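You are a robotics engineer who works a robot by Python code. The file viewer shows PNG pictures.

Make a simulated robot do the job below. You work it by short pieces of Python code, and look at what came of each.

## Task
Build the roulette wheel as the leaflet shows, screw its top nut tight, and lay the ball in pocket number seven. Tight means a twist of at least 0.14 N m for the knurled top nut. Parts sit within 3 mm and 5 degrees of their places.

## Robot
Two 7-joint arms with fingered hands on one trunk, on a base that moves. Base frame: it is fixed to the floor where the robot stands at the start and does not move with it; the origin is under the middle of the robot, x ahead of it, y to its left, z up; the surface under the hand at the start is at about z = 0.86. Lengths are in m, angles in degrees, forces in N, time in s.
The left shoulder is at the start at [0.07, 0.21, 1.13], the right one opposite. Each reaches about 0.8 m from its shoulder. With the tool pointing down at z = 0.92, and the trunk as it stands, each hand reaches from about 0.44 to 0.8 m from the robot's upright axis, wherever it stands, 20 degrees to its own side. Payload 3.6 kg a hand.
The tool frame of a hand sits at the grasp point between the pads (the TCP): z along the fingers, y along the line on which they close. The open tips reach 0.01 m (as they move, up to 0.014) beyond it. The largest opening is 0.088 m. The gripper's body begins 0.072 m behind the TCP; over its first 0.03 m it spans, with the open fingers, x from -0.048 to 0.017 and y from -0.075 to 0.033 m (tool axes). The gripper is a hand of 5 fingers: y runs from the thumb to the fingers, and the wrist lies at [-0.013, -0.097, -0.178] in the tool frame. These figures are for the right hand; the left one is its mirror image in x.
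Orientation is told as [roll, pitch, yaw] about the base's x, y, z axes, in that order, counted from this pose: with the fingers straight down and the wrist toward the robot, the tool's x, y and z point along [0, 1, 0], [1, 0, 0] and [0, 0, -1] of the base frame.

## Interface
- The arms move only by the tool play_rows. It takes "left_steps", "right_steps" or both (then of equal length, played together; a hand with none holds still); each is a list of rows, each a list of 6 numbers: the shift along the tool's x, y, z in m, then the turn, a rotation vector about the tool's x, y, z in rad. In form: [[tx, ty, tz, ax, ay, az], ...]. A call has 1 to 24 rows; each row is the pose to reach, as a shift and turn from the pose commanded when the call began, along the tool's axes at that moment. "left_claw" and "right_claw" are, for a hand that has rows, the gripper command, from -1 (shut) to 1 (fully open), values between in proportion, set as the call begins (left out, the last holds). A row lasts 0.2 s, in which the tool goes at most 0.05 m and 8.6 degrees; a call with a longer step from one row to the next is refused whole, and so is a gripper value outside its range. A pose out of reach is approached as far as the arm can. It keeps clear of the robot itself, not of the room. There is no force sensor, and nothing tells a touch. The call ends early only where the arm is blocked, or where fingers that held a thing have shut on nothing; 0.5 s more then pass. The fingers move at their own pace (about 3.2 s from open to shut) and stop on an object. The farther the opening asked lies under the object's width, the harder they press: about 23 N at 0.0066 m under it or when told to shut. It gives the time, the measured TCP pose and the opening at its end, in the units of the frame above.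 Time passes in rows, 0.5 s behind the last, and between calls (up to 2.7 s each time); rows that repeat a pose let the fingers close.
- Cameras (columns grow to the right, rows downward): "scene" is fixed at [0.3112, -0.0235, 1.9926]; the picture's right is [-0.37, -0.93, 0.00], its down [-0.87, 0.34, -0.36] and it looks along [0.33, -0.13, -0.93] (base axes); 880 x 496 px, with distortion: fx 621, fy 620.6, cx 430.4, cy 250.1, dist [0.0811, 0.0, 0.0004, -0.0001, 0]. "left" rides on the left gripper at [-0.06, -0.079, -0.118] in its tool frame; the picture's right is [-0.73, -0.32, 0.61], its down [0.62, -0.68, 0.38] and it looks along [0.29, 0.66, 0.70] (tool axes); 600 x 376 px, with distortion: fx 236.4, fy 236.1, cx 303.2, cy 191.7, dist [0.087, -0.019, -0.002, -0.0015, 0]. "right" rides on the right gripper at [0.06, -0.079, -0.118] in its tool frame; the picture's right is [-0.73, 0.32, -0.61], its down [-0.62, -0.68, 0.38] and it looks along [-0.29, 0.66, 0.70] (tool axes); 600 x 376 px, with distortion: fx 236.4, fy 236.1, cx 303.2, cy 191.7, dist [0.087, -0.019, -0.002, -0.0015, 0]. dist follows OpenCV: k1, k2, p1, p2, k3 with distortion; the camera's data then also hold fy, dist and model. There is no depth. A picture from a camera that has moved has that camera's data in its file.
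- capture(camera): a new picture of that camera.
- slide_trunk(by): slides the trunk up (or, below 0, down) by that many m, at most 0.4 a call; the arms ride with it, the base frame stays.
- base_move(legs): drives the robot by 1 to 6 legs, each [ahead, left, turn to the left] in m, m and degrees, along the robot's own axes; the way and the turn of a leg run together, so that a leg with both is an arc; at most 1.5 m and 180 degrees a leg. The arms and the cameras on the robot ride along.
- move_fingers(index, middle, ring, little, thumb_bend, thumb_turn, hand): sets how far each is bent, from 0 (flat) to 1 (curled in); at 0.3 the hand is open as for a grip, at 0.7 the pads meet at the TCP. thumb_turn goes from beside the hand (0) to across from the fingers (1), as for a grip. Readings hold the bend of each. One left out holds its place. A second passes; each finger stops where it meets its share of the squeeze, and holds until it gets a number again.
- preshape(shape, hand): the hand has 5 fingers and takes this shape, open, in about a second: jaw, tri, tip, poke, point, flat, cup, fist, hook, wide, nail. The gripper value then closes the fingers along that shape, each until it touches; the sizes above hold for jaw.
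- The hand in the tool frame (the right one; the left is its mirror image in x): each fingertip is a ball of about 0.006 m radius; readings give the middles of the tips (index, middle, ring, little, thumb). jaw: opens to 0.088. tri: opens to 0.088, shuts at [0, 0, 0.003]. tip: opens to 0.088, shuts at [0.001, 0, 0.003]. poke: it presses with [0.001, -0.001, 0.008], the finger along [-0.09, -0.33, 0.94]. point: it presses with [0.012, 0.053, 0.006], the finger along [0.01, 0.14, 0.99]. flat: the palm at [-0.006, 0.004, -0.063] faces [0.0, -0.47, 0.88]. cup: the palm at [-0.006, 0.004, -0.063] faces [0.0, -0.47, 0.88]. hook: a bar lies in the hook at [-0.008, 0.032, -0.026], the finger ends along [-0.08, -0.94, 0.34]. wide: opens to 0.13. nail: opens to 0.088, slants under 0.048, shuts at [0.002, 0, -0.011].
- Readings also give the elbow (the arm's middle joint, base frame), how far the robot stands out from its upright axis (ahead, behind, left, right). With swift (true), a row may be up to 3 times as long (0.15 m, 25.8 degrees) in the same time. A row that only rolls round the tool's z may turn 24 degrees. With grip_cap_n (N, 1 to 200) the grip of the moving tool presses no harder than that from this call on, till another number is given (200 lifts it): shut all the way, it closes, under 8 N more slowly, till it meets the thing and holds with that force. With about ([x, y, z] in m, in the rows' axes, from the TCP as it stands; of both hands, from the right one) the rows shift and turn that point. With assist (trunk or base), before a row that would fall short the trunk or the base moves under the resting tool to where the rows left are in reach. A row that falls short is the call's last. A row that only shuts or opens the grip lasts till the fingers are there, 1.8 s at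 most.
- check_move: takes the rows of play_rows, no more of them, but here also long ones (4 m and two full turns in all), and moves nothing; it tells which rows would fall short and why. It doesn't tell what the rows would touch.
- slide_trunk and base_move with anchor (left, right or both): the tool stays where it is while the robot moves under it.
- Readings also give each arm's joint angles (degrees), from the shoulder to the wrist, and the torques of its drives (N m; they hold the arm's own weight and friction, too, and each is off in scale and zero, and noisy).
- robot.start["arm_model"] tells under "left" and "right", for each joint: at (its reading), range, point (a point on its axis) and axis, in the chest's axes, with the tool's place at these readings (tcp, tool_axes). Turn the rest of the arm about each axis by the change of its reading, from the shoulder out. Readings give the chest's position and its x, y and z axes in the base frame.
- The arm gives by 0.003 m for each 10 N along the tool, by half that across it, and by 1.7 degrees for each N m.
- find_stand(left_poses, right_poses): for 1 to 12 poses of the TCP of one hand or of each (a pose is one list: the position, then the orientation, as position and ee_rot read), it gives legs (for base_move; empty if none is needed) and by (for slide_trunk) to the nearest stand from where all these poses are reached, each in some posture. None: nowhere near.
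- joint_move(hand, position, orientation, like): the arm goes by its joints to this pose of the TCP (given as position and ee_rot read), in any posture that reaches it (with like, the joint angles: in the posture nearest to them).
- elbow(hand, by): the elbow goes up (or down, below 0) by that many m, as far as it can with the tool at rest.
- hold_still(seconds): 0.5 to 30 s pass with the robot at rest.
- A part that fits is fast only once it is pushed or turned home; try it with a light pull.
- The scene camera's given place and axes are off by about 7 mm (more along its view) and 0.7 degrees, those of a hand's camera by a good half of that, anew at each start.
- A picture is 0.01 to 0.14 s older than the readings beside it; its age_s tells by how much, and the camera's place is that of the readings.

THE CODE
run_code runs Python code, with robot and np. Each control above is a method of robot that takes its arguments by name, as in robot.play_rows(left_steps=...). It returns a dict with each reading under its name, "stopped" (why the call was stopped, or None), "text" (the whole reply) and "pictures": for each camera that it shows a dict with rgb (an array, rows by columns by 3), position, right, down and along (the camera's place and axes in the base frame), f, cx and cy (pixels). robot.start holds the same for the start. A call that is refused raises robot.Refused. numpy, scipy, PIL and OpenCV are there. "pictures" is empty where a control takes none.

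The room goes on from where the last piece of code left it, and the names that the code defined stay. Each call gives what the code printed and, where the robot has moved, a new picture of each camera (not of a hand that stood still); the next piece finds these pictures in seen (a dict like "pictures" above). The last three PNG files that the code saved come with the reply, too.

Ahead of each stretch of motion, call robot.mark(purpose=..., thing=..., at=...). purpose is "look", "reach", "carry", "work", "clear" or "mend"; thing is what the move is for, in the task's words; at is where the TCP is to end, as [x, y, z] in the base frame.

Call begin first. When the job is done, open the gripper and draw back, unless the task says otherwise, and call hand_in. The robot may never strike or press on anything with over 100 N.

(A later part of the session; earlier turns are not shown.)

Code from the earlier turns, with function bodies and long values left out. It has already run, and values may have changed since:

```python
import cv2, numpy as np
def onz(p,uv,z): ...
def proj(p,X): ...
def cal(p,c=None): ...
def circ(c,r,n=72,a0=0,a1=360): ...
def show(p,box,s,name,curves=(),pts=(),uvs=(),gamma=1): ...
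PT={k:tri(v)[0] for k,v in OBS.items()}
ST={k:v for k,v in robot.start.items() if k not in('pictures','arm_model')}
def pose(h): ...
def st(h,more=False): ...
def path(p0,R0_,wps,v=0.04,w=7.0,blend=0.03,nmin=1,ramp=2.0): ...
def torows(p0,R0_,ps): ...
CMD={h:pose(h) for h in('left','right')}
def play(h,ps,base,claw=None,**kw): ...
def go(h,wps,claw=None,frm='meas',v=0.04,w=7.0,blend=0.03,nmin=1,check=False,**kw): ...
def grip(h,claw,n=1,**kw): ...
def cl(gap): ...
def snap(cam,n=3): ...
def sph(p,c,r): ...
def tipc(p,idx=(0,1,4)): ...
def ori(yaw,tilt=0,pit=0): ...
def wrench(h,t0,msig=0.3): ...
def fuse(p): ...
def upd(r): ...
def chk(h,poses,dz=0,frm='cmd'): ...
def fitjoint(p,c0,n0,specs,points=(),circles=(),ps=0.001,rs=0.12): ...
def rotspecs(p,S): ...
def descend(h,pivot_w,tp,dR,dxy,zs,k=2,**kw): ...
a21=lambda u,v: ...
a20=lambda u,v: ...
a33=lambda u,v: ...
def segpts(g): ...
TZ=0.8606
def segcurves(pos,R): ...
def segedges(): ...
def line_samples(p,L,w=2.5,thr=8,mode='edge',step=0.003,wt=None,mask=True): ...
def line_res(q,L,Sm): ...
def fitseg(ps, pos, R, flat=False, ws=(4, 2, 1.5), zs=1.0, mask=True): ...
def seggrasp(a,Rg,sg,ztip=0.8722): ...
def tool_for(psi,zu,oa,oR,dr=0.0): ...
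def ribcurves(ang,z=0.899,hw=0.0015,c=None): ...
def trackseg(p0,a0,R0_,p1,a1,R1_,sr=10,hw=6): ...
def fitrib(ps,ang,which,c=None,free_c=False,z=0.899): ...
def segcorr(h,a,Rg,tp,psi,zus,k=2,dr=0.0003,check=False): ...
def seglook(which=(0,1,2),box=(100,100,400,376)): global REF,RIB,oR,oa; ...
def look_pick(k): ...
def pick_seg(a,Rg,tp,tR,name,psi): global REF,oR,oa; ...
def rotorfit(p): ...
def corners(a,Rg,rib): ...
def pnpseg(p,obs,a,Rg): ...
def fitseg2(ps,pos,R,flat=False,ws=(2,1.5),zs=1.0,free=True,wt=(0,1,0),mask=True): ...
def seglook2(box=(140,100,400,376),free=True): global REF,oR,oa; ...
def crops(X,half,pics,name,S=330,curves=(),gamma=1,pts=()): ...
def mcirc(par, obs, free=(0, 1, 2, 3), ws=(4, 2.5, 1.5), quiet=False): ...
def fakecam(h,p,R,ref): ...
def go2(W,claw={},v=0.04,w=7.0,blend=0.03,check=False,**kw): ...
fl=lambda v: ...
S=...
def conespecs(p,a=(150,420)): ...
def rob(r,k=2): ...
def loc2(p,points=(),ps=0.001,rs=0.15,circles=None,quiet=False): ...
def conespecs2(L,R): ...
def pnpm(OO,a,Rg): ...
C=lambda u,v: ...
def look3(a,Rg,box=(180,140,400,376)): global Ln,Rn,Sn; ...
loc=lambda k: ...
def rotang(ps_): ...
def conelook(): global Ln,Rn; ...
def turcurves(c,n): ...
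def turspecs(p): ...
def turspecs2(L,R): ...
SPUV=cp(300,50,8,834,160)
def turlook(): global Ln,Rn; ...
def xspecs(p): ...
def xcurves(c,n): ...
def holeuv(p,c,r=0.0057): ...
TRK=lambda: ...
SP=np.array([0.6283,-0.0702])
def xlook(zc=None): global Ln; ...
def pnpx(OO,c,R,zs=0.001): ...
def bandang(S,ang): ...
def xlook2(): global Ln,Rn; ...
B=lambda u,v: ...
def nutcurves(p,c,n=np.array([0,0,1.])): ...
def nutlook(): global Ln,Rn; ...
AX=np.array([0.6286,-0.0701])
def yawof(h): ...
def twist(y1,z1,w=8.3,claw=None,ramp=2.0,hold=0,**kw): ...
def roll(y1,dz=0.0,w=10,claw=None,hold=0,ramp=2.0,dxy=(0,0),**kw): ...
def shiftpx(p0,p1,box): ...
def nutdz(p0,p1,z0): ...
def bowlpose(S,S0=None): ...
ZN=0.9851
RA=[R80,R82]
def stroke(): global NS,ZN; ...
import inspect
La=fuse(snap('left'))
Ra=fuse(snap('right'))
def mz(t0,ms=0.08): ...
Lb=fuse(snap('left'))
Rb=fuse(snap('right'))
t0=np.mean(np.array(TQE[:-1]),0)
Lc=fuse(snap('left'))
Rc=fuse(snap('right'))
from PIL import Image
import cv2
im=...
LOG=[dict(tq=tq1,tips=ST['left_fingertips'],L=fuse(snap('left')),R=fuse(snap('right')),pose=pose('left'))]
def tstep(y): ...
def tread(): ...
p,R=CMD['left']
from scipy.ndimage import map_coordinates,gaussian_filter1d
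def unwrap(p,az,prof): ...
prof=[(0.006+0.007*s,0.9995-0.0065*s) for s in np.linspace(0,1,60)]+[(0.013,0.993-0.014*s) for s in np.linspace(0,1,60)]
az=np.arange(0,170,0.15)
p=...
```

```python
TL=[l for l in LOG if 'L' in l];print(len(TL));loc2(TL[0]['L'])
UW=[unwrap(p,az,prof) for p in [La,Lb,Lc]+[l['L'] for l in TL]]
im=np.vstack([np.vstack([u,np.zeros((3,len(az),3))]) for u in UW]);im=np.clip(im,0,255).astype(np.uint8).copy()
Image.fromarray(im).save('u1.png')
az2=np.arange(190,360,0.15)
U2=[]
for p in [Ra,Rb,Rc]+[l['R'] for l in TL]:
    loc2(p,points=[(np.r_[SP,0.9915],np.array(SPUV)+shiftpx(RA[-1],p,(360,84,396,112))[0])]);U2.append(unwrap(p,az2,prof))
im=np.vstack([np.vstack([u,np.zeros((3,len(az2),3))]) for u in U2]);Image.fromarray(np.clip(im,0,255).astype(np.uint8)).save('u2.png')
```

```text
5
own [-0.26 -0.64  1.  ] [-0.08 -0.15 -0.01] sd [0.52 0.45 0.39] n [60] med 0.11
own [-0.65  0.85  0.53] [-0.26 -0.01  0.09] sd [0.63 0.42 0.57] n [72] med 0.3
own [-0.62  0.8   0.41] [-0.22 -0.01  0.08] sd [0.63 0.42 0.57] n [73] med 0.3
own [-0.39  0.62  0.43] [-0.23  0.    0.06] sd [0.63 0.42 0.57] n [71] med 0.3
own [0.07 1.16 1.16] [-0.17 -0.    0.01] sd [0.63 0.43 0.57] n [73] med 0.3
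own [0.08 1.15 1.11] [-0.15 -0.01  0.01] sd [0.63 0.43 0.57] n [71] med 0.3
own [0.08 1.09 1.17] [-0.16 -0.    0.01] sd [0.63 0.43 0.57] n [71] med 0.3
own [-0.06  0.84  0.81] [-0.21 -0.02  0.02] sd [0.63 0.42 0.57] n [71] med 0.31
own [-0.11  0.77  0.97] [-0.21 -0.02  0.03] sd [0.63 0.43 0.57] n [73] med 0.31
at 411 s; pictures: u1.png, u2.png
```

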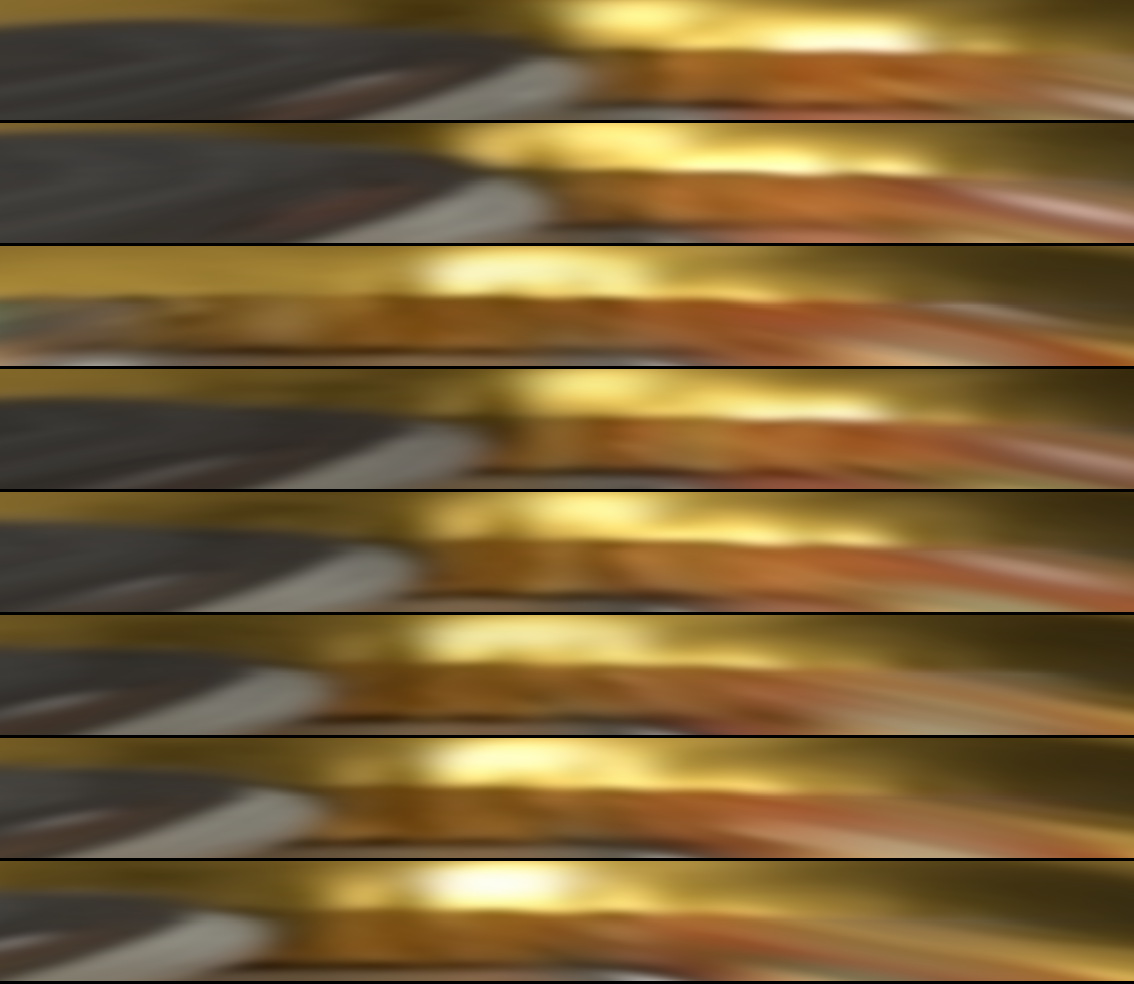

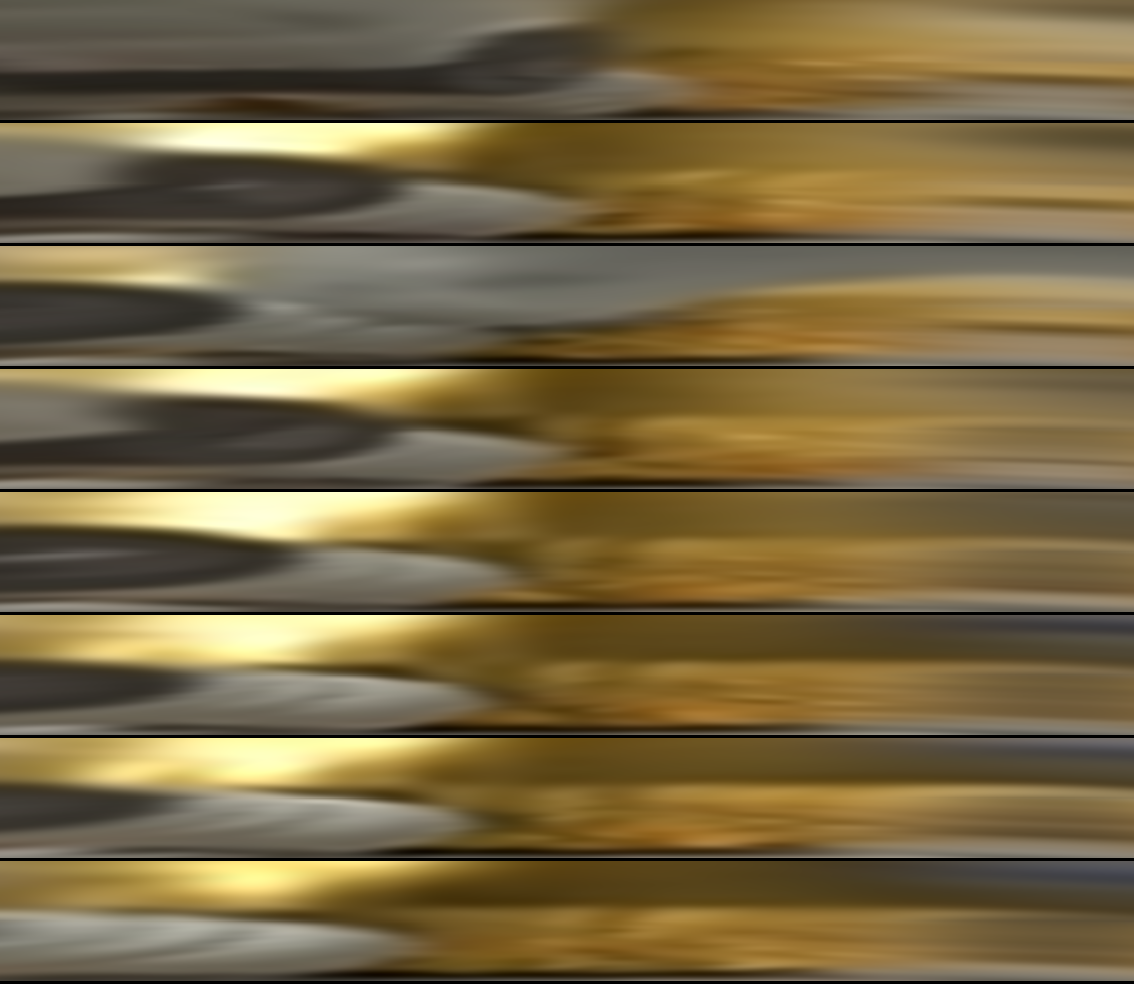

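```python
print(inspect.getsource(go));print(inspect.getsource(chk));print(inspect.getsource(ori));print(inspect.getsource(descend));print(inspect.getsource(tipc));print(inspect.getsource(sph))
from scipy.spatial.transform import Rotation as Rot_
B0=np.array(PT['ball']);print(B0)
Rpick=ori(-35);ytool=Rpick[:,1]
Rput=Rot_.from_rotvec(np.radians(-9)*ytool).as_matrix()@Rpick;print('up dir of the hand',-Rput[:,2],'x tool',Rpick[:,0])
chk('left',[(np.r_[AX[:2],1.035],ori(-160)),(np.r_[0.636,0.04,1.03],ori(-100)),(np.r_[B0[:2],0.96],ori(-45)),(np.r_[B0[:2],0.873],Rpick),(np.r_[B0[:2],0.95],Rpick),(np.r_[0.674,-0.0265,0.95],Rput),(np.r_[0.674,-0.0265,0.918],Rput)])
S=fuse(snap('scene'));show(S,(266,321,308,363),20,'s1.png',[sph(S,B0,0.007),circ(np.r_[B0[:2],0.8626],0.017)])
```

```text
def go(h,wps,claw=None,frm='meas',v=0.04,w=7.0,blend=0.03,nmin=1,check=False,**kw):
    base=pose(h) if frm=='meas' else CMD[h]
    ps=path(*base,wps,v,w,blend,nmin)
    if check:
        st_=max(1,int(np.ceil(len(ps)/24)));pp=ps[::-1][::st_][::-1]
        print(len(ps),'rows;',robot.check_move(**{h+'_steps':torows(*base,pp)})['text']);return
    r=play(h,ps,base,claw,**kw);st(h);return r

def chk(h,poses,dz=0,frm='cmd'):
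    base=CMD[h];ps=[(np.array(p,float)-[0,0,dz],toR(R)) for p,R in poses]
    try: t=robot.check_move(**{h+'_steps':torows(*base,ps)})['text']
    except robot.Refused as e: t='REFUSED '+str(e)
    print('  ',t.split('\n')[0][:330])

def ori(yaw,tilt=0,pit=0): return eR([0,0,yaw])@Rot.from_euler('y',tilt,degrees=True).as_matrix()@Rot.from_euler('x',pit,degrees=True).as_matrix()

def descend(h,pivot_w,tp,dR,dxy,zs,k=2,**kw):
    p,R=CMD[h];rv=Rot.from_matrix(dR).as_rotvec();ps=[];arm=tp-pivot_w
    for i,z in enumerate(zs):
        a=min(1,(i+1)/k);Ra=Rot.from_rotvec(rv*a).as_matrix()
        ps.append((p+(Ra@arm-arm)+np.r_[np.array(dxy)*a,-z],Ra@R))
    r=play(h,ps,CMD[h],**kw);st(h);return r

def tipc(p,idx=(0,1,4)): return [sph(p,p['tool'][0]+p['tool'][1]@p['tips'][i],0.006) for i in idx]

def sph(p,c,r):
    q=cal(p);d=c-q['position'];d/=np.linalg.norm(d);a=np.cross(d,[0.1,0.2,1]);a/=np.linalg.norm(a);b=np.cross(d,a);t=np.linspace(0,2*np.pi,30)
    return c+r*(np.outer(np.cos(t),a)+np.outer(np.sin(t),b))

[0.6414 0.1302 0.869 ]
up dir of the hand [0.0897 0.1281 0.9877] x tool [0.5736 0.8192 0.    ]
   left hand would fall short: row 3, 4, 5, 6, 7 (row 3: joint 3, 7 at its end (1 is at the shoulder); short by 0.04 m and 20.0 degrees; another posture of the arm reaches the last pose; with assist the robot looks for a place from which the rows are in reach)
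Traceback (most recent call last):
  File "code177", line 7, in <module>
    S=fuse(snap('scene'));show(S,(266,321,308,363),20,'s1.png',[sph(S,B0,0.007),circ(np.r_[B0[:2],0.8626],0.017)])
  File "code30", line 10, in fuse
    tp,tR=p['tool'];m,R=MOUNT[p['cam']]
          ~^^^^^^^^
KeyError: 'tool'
at 411 s; pictures: scene
```

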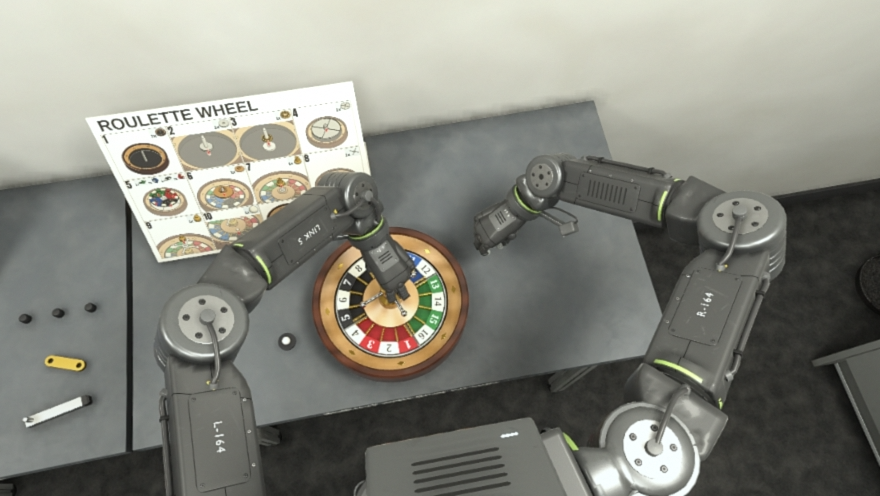

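```python
am=robot.start['arm_model']['left'];print([j['range'] for j in am['joints']] if 'joints' in am else am)
P7=np.array([0.674,-0.0265])
for yp in (-150,-120,-100,-85,-70,-55):
    print(yp)
    a=[(np.r_[AX[:2],1.035],ori(-160)),(np.r_[0.636,0.04,1.03],ori((-160+yp)/2)),(np.r_[B0[:2],0.96],ori(yp)),(np.r_[B0[:2],0.873],ori(yp)),(np.r_[B0[:2],0.95],ori(yp))]
    chk('left',a+[(np.r_[0.70,0.02,0.95],ori(-45,-9)),(np.r_[P7,0.95],ori(-35,-9)),(np.r_[P7,0.918],ori(-35,-9))])
print('turn first')
chk('left',[(np.r_[AX[:2],1.035],ori(-120)),(np.r_[0.636,-0.03,1.03],ori(-35)),(np.r_[B0[:2],0.96],ori(-35)),(np.r_[B0[:2],0.873],Rpick),(np.r_[B0[:2],0.95],Rpick),(np.r_[P7,0.95],Rput),(np.r_[P7,0.918],Rput)])
S=snap('scene');show(S,(266,321,308,363),20,'s1.png',[sph(S,B0,0.007)])
```

```text
{'at': [128.3, 33.16, -99.72, 95.29, 90.19, -80.89, 62.02], 'range': [[-66.0, 170.0], [-23.0, 147.0], [-147.0, 147.0], [2.0, 144.0], [-164.0, 164.0], [-81.0, 81.0], [-172.0, 172.0]], 'point': [[0.0673, 0.1432, 0.0002], [0.0673, 0.2111, 0.0002], [0.1277, 0.2615, 0.048], [0.2838, 0.355, 0.1656], [0.3475, 0.2874, 0.1956], [0.4396, 0.1148, 0.2263], [0.4728, 0.1148, 0.1825]], 'axis': [[0.0, -1.0, 0.0007], [-0.6216, 0.0006, 0.7833], [-0.6557, -0.5474, -0.52], [0.5403, 0.1408, -0.8296], [-0.4646, 0.8719, -0.1547], [-0.7033, -0.4695, -0.5338], [-0.6048, 0.0005, 0.7964]], 'slides': [False, False, False, False, False, False, False], 'tcp': [0.5371, 0.1021, 0.0488], 'tool_axes': [[0.0, 1.0, -0.0006], [1.0, 0.0, 0.0038], [0.0038, -0.0006, -1.0]]}
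-150
   every row is in reach
-120
   left hand would fall short: row 6, 7, 8 (row 6: joint 3, 7 at its end (1 is at the shoulder); short by 0.004 m and 3.0 degrees; another posture of the arm reaches the last pose; with assist the robot looks for a place from which the rows are in reach)
-100
   left hand would fall short: row 6, 7, 8 (row 6: joint 3, 7 at its end (1 is at the shoulder); short by 0.009 m and 4.0 degrees; another posture of the arm reaches the last pose; with assist the robot looks for a place from which the rows are in reach)
-85
   left hand would fall short: row 6, 7, 8 (row 6: joint 3, 7 at its end (1 is at the shoulder); short by 0.014 m and 5.0 degrees; another posture of the arm reaches the last pose; with assist the robot looks for a place from which the rows are in reach)
-70
   left hand would fall short: row 6, 7, 8 (row 6: joint 3, 7 at its end (1 is at the shoulder); short by 0.032 m and 7.0 degrees; another posture of the arm reaches the last pose; with assist the robot looks for a place from which the rows are in reach)
-55
   left hand would fall short: row 3, 4, 5, 6, 7, 8 (row 3: joint 3, 7 at its end (1 is at the shoulder); short by 0.017 m and 8.0 degrees; another posture of the arm reaches the last pose; with assist the robot looks for a place from which the rows are in reach)
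turn first
   every row is in reach
at 411 s; pictures: scene, s1.png
```

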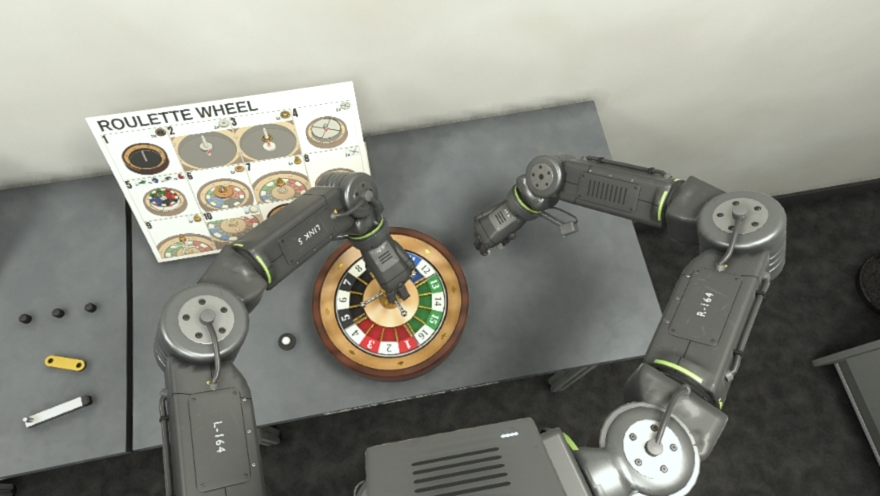

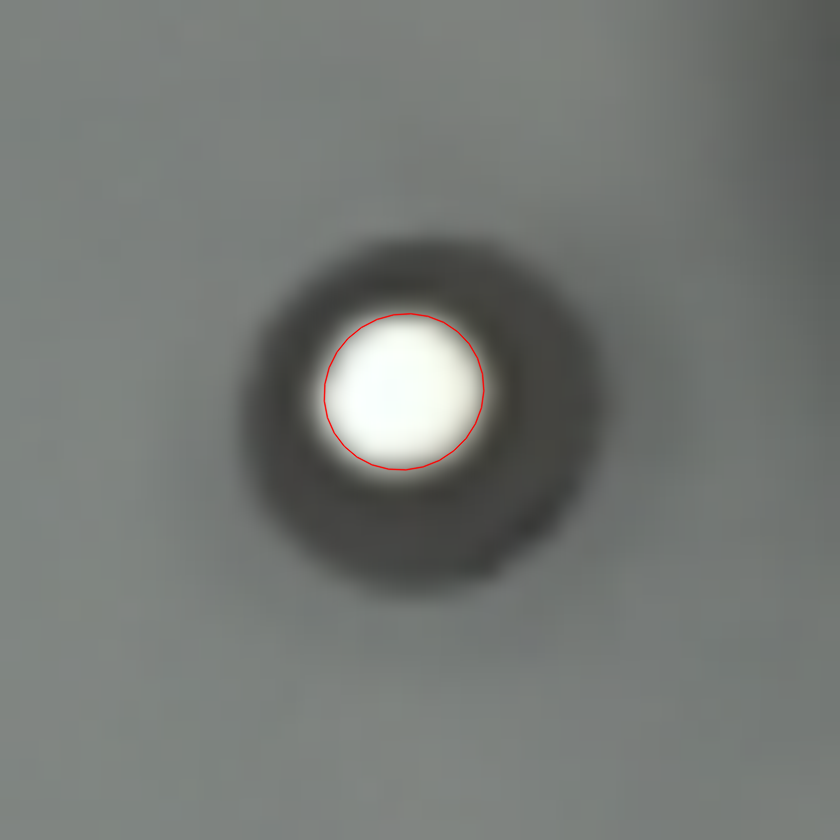

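```python
p,R=CMD['left'];pc=np.r_[AX[:2],0.9905]
rel_=[(p,R),(p+(pc-p)*0.5,ori(-165.5)),(pc,ori(-165)),(pc,ori(-165))]
wps=[(np.r_[AX[:2],1.036],ori(-85)),(np.r_[0.633,0.0,1.036],ori(-40)),(np.r_[B0[:2],0.99],ori(-35)),(np.r_[B0[:2],0.905],ori(-35))]
ps=path(pc,ori(-165),wps,0.035,8.0,0.02,1)
print(len(ps))
for q,Rq in ps: print(np.round(q,3),round(np.degrees(np.arctan2(Rq[1,1],Rq[0,1])),1))
print(robot.check_move(left_steps=torows(p,R,ps[:24]))['text'][:300])
pp=ps[::-1][::2][::-1]+[(np.r_[B0[:2],0.873],Rpick),(np.r_[B0[:2],0.95],Rpick),(np.r_[0.70,0.02,0.95],Rput),(np.r_[P7,0.935],Rput),(np.r_[P7,0.918],Rput)]
print(robot.check_move(left_steps=torows(p,R,pp))['text'][:300]);print(np.round(ori(-35,-9)-Rput,3))
```

```text
25
[ 0.629 -0.07   0.992] -163.0
[ 0.629 -0.07   0.995] -157.2
[ 0.629 -0.07   0.999] -149.6
[ 0.629 -0.07   1.004] -141.9
[ 0.629 -0.07   1.008] -134.3
[ 0.629 -0.07   1.012] -126.6
[ 0.629 -0.07   1.017] -119.0
[ 0.629 -0.07   1.021] -111.3
[ 0.629 -0.07   1.025] -103.7
[ 0.629 -0.07   1.03 ] -96.0
[ 0.629 -0.07   1.034] -88.4
[ 0.629 -0.063  1.036] -80.7
[ 0.63  -0.051  1.036] -73.1
[ 0.631 -0.04   1.036] -65.4
[ 0.631 -0.028  1.036] -57.7
[ 0.632 -0.016  1.036] -50.1
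[ 0.633 -0.003  1.036] -42.4
[0.634 0.021 1.028] -39.2
[0.636 0.053 1.017] -38.0
[0.638 0.085 1.006] -36.8
[0.64  0.116 0.995] -35.5
[0.641 0.13  0.972] -35.0
[0.641 0.13  0.938] -35.0
[0.641 0.13  0.913] -35.0
[0.641 0.13  0.905] -35.0
every row is in reach
left fingertips at the last pose, as now bent (base frame): [[0.648, 0.115, 0.91], [0.657, 0.13, 0.91], [0.65, 0.15, 0.968], [0.656, 0.158, 0.972], [0.628, 0.139, 0.911]]
every row is in reach
left fingertips at the last pose, as now bent (base frame): [[0.68, -0.042, 0.917], [0.689, -0.027, 0.914], [0.687, 0.0, 0.969], [0.693, 0.009, 0.972], [0.66, -0.018, 0.916]]
[[ 0. -0. -0.]
 [ 0.  0. -0.]
 [ 0.  0.  0.]]
at 411 s; pictures: scene
```

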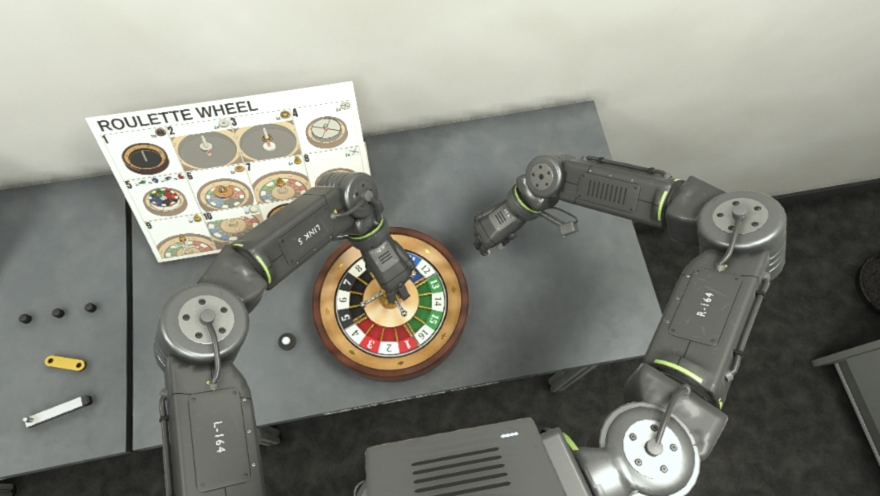

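```python
robot.mark(purpose='clear',thing='knurled top nut',at=[0.6286,-0.0701,0.9905])
r=play('left',rel_,CMD['left'],cl(0.036));st('left',True)
if ST['left_finger_gap']>0.03 and not r['stopped']:
    robot.mark(purpose='reach',thing='ball',at=[0.6414,0.1302,0.873])
    ps=path(pc,ori(-165),wps,0.04,8.2,0.02,1);print(len(ps))
    play('left',ps,CMD['left']);st('left',True)
    Ln=fuse(snap('left'));tp,tR=loc2(Ln);print(tp,CMD['left'][0])
    u=proj(cal(Ln),B0);show(Ln,(u[0]-70,u[1]-70,u[0]+50,u[1]+50),8,'a.png',[sph(Ln,B0,0.007)]+tipc(Ln))
    Rn=fuse(snap('right'));nutdz(RA[-1],Rn,ZN);show(Rn,(370,25,450,105),12,'b.png')
    Sn=snap('scene');bowlpose(Sn);bandang(Sn,10.2)
```

```text
left t 413.4 [0.6274, -0.0688, 0.992] [0.1, 0.3, -165.1] gap 0.0365 q [90.1, -0.5, -116.9, 62.1, -40.7, 79.8, 63.6] tq [15.66, -0.35, 3.76, -0.78, 0.22, 0.16, -0.05]
  tips [[-0.0068, 0.0236, 0.0024], [0.0079, 0.0239, 0.0035], [0.0209, -0.0065, -0.0462], [0.0304, -0.0068, -0.0515], [0.0006, -0.0251, 0.0017]] bend [0.54, 0.54, 0.95, 0.97, 0.53, 1.0] elbow [0.5589, 0.1634, 1.2799] chest [0.1874, -0.0217, 1.2939]
23
left t 418.9 [0.6403, 0.1307, 0.9055] [-0.4, -0.2, -35.1] gap 0.0365 q [85.1, 50.4, -125.6, 113.9, 26.1, -31.4, 67.7] tq [10.68, -0.73, 4.06, 1.33, -0.32, 0.23, -0.11]
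  tips [[-0.0068, 0.0236, 0.0024], [0.0079, 0.0239, 0.0035], [0.0209, -0.0065, -0.0462], [0.0307, -0.0066, -0.0515], [0.0006, -0.0251, 0.0017]] bend [0.54, 0.54, 0.95, 0.96, 0.53, 1.0] elbow [0.4628, 0.4124, 1.2552] chest [0.1871, -0.0188, 1.2908]
own [-0.19  0.02  0.53] [ 0.08 -0.05 -0.01] sd [0.5  0.45 0.58] n [51] med 0.09
[0.6403 0.1306 0.9052] [0.6414 0.1302 0.905 ]
nut dz mm 0.03 side -0.08 score 0.7 bowl px [-0.36  0.38]
bowl mm [0.02 0.03] deg 0.02 n 8
band 10.52 [-0.3 -0.6] 72
at 419 s; pictures: scene, left, a.png, b.png
```

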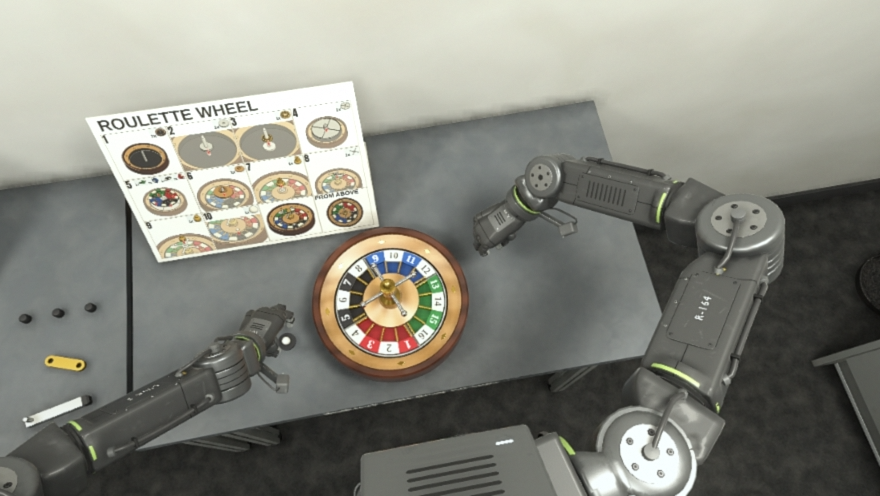

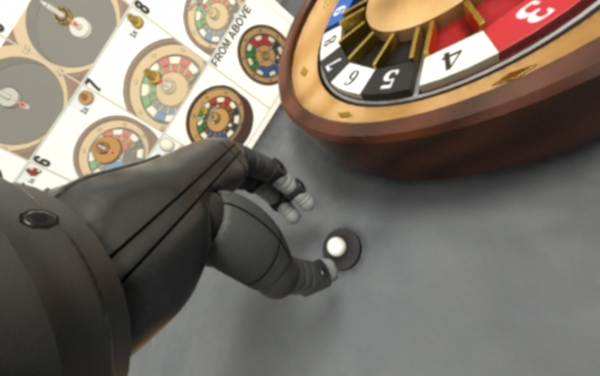

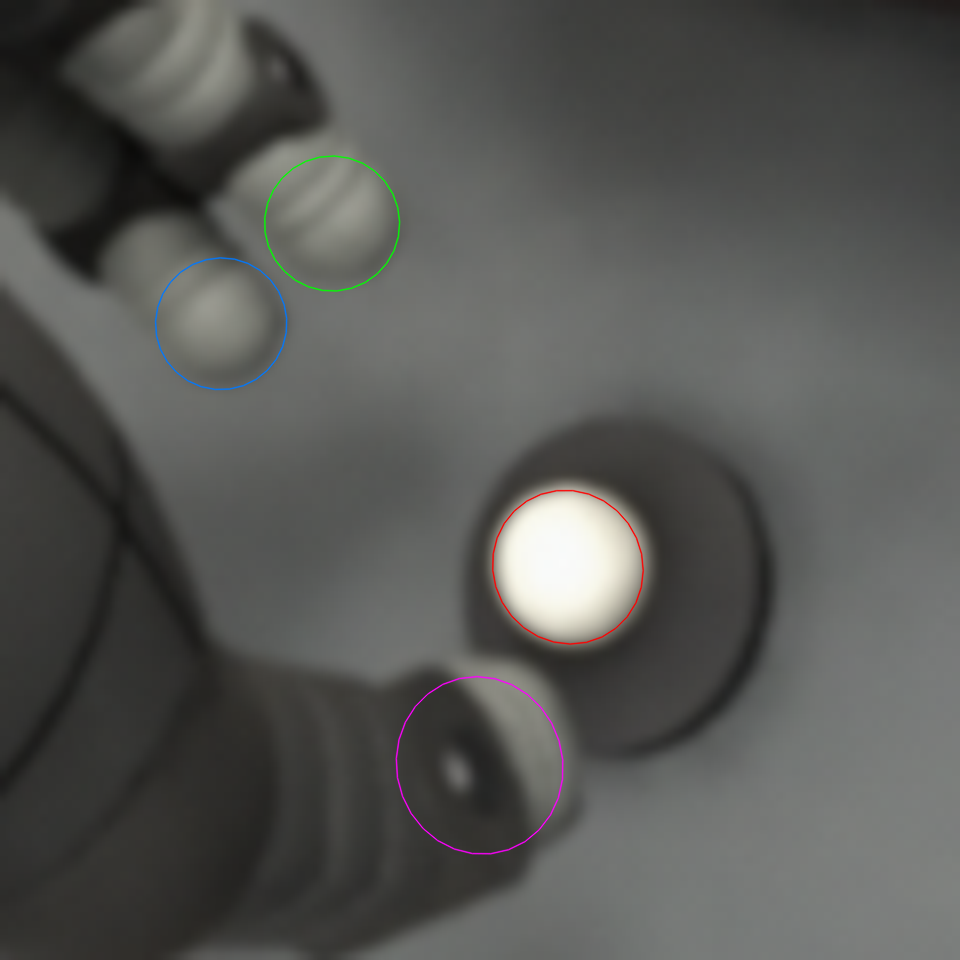

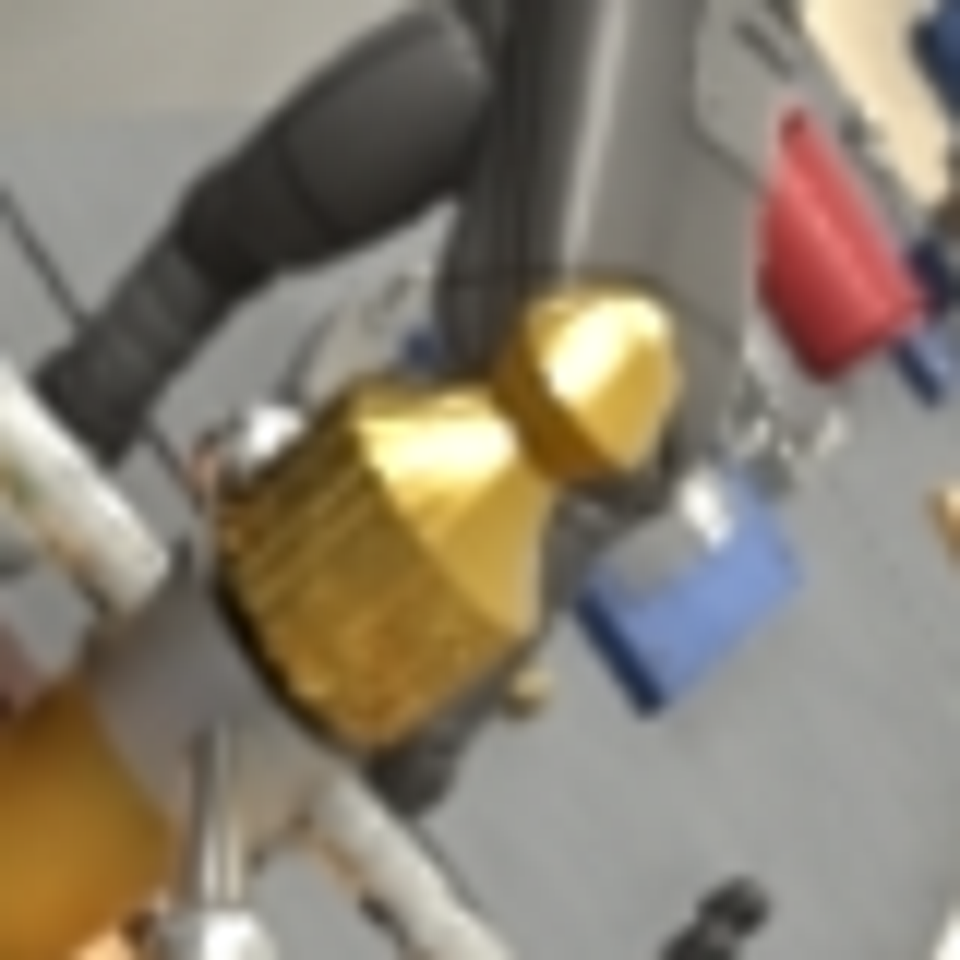

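```python
def ballpx(p,X,rad=14,thr=150):
    u=np.round(proj(cal(p),X)).astype(int);im=p['rgb'][u[1]-rad:u[1]+rad+1,u[0]-rad:u[0]+rad+1].astype(np.float32).min(-1)
    big=cv2.resize(im,None,fx=8,fy=8,interpolation=cv2.INTER_CUBIC);n,lab,stt,cen=cv2.connectedComponentsWithStats((big>thr).astype(np.uint8))
    k=lab[big.shape[0]//2,big.shape[1]//2] or 1+np.argmax(stt[1:,4]);c=(cen[k]+.5)/8-.5+u-rad;return c,np.sqrt(stt[k,4]/np.pi)/8
ul,rl=ballpx(Ln,B0);us,rs=ballpx(Sn,B0,7,170);print(ul,rl,us,rs)
for z in (0.867,0.868,0.869,0.870,0.871): print(z,onz(cal(Ln),ul,z),onz(cal(Sn),us,z))
print('r',rl/236.4*np.linalg.norm(B0-cal(Ln)['position'])*np.cos(np.arctan(np.hypot(*(ul-[303,192]))/236))**1.5)
def hc(c,z,r): t=np.linspace(0,2*np.pi,60);return np.c_[c[0]+r*np.cos(t),c[1]+r*np.sin(t),np.full(60,z)]
Bq=onz(cal(Ln),ul,0.869)
show(Ln,(ul[0]-20,ul[1]-25,ul[0]+32,ul[1]+30),16,'a.png',[sph(Ln,Bq,0.007),hc(Bq,TZ,0.016),hc(Bq,TZ+0.002,0.016)],gamma=0.7)
im=show(Ln,(140,10,310,180),6,None);Image.fromarray(im).rotate(-58,Image.BICUBIC).save('b.png')
show(Sn,(150,165,385,268),5,'c.png')
```

```text
[335.3973 245.8287] 9.047945836094161 [285.5154 340.1897] 3.659765454175625
0.867 [0.6428 0.1299 0.867 ] [0.6419 0.1309 0.867 ]
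0.868 [0.6422 0.1299 0.868 ] [0.6416 0.1307 0.868 ]
0.869 [0.6415 0.1299 0.869 ] [0.6413 0.1306 0.869 ]
0.87 [0.6409 0.1299 0.87  ] [0.641  0.1304 0.87  ]
0.871 [0.6402 0.1299 0.871 ] [0.6407 0.1303 0.871 ]
r 0.006719025051371901
at 419 s; pictures: a.png, b.png, c.png
```

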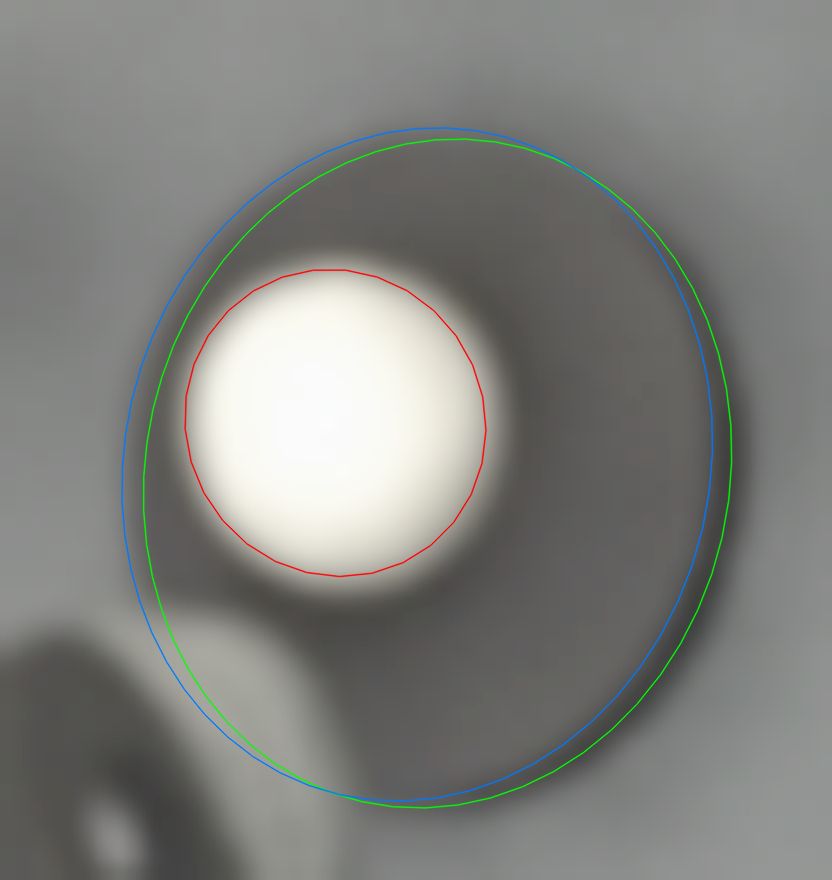

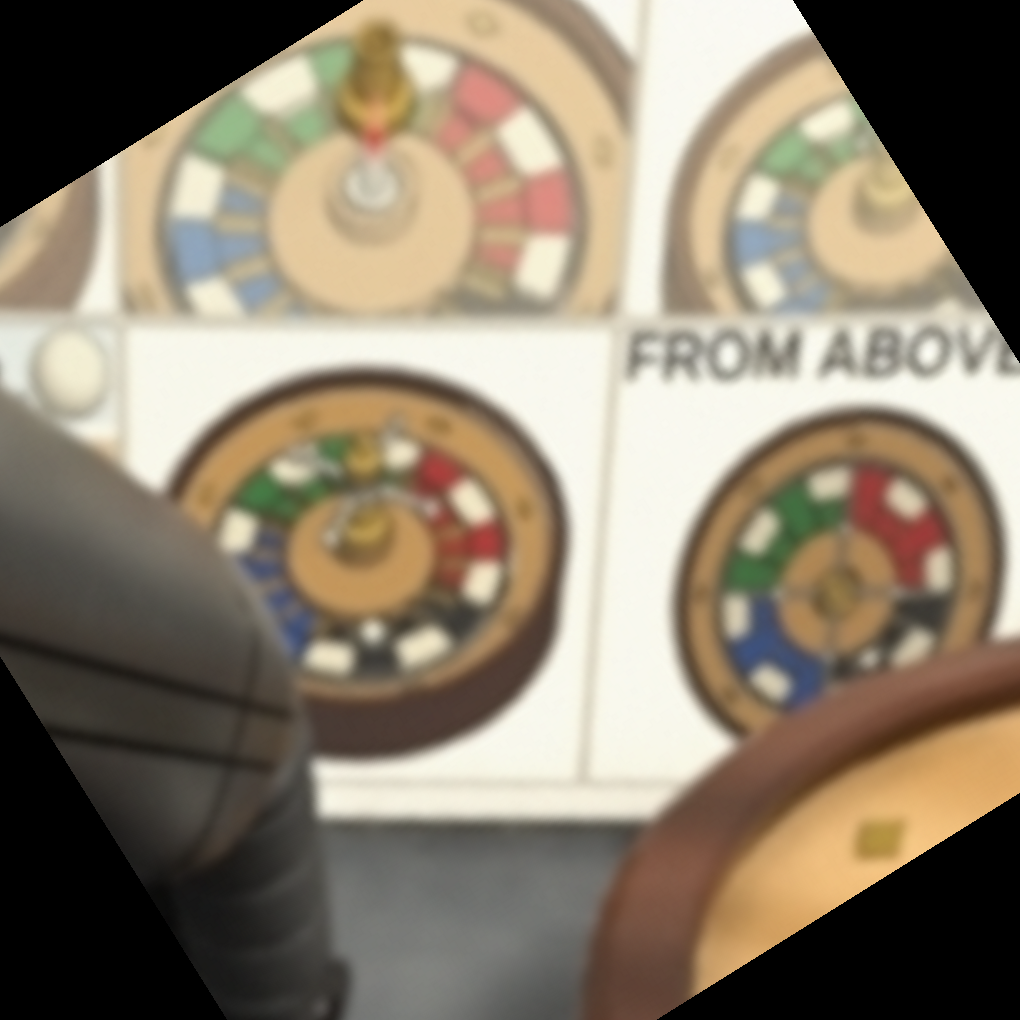

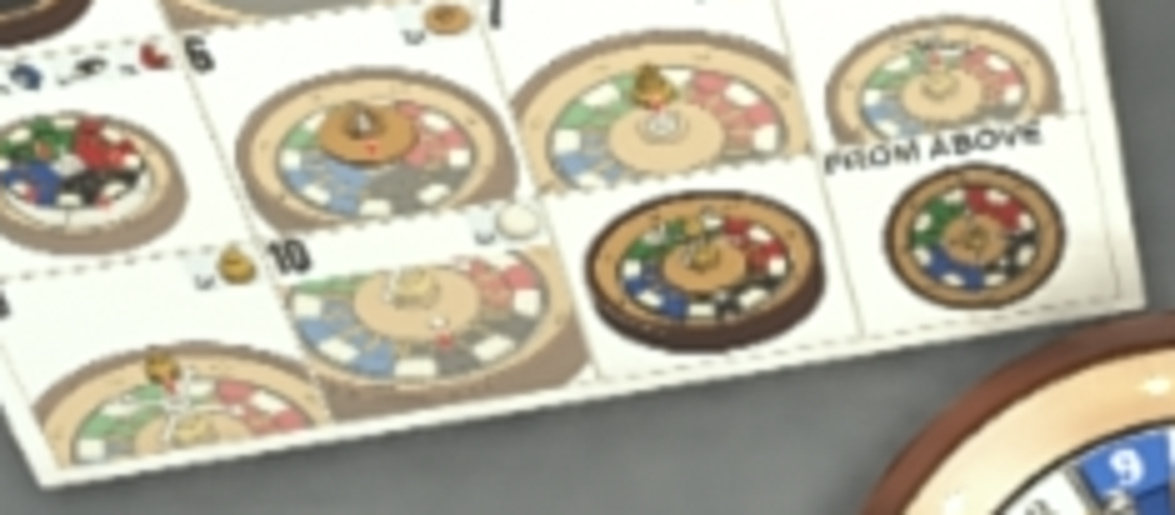

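```python
BC=np.array([0.6412,0.1301,0.8697]);tqf=np.array(ST['left_joint torques'])
play('left',[(np.r_[0.6408,0.1302,z],ori(-35)) for z in (0.898,0.888,0.880,0.8758,0.8742)],CMD['left'],cl(0.026));st('left',True);wrench('left',tqf)
Ln=fuse(snap('left'));tp,tR=loc2(Ln);print(tp,CMD['left'][0])
ul2,_=ballpx(Ln,BC,16);Bq=onz(cal(Ln),ul2,BC[2]);print(Bq,'in tool',tR.T@(Bq-tp),tR.T@(BC-tp))
show(Ln,(270,185,370,285),10,'a.png',[sph(Ln,BC,0.0075)]+tipc(Ln),gamma=0.8)
```

```text
left t 420.3 [0.6409, 0.1298, 0.8729] [-0.4, -0.2, -35.2] gap 0.0271 q [78.6, 48.7, -123.1, 109.2, 21.4, -30.0, 69.5] tq [10.53, -0.04, 4.13, 1.31, -0.39, 0.24, -0.05]
  tips [[-0.0072, 0.0191, 0.0028], [0.0083, 0.0185, 0.0032], [0.0203, -0.0062, -0.0474], [0.0307, -0.0066, -0.0515], [-0.0002, -0.0195, 0.0024]] bend [0.58, 0.58, 0.95, 0.96, 0.58, 1.0] elbow [0.4634, 0.408, 1.2315] chest [0.1871, -0.0188, 1.2908]
F [ 0.9 -1.3 -0.5] M [ 0.275  0.278 -0.05 ] res [ 1.  -0.7 -0.5 -0.1  0.4 -0.1 -0.2]
own [-0.01 -0.25  0.74] [ 0.05 -0.05 -0.01] sd [0.6  0.53 0.59] n [39] med 0.09
[0.641  0.1288 0.8735] [0.6408 0.1302 0.8742]
[0.642  0.1296 0.8697] in tool [0.0012 0.0003 0.0038] [ 0.0012 -0.0006  0.0038]
at 420 s; pictures: scene, left, a.png
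```

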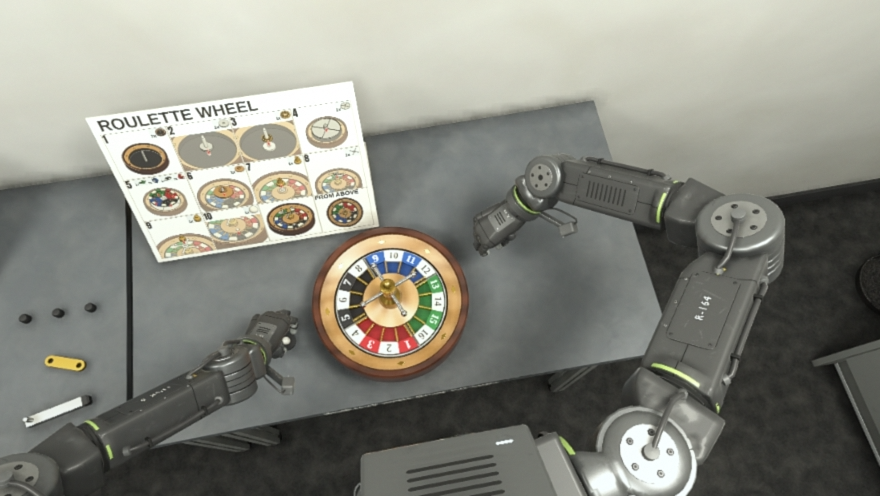

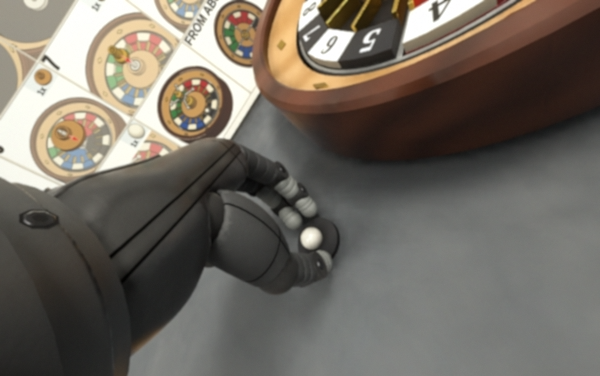

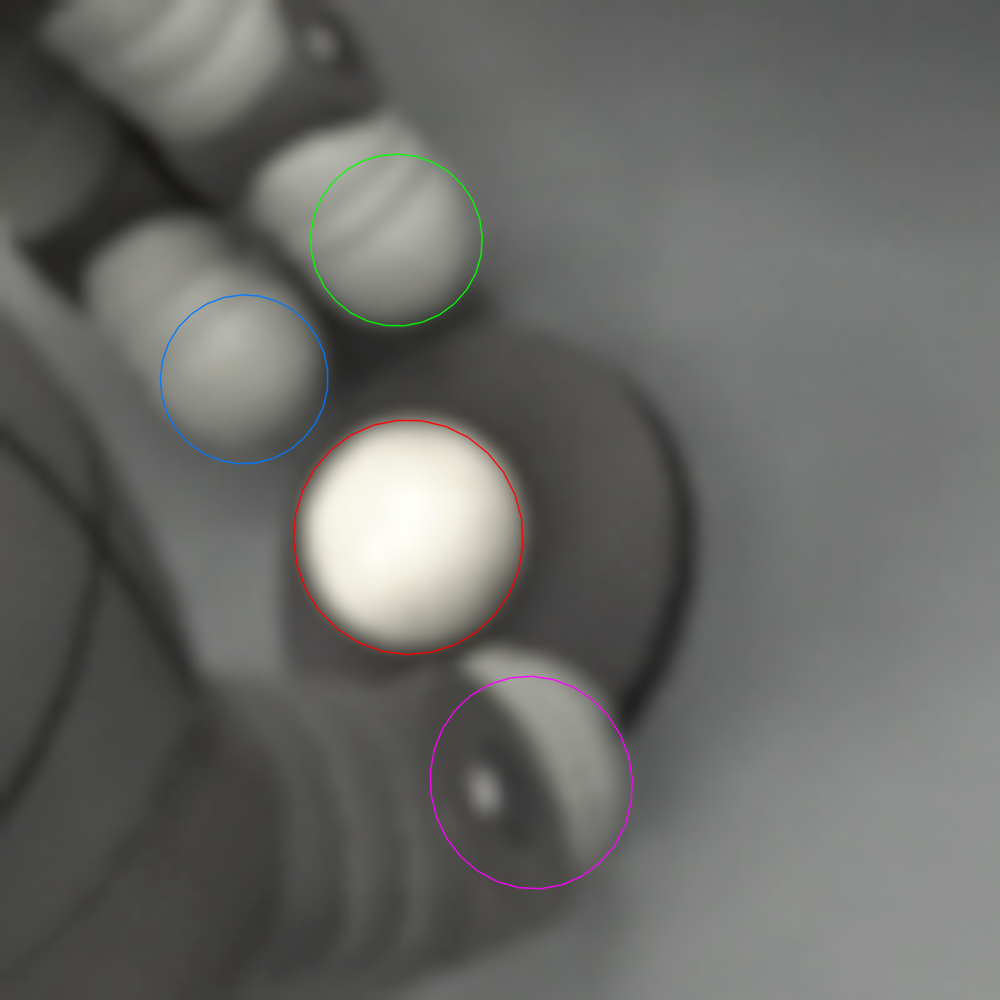

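```python
grip('left',-1,n=1,grip_cap_n=5);wrench('left',tqf)
Ln=fuse(snap('left'));tp,tR=loc2(Ln);print(tp,CMD['left'][0])
ul3,_=ballpx(Ln,BC,16);Bq=onz(cal(Ln),ul3,BC[2]);print(ul2,ul3,Bq,'in tool',tR.T@(Bq-tp),tR.T@(BC-tp))
Lg=Ln;show(Ln,(270,185,370,285),10,'a.png',[sph(Ln,BC,0.0075)]+tipc(Ln),gamma=0.8)
```

```text
left t 422.1 [0.641, 0.13, 0.8729] [-0.4, -0.2, -35.2] gap 0.0118 q [78.6, 48.7, -123.1, 109.2, 21.4, -30.0, 69.5] tq [11.03, 0.18, 3.89, 1.69, -0.35, 0.18, -0.07]
  tips [[-0.0069, 0.0082, 0.0026], [0.0077, 0.0095, 0.003], [0.0208, -0.0068, -0.0503], [0.0301, -0.0071, -0.0547], [0.0007, -0.012, 0.0027]] bend [0.68, 0.68, 0.98, 0.99, 0.64, 1.0] elbow [0.4634, 0.408, 1.2315] chest [0.1872, -0.0188, 1.2908]
F [ 2.6 -2.3 -2.8] M [ 0.196  0.296 -0.065] res [-0.3 -0.1  0.6 -0.2  0.7 -0.1 -0.5]
own [ 0.04 -0.29  0.79] [ 0.06 -0.05 -0.01] sd [0.6  0.53 0.59] n [39] med 0.09
[0.6412 0.1289 0.8736] [0.6408 0.1302 0.8742]
[309.8153 236.9584] [309.9663 234.413 ] [0.6429 0.1282 0.8697] in tool [0.0004 0.0018 0.0039] [ 0.001  -0.0007  0.0039]
at 422 s; pictures: scene, left, a.png
```

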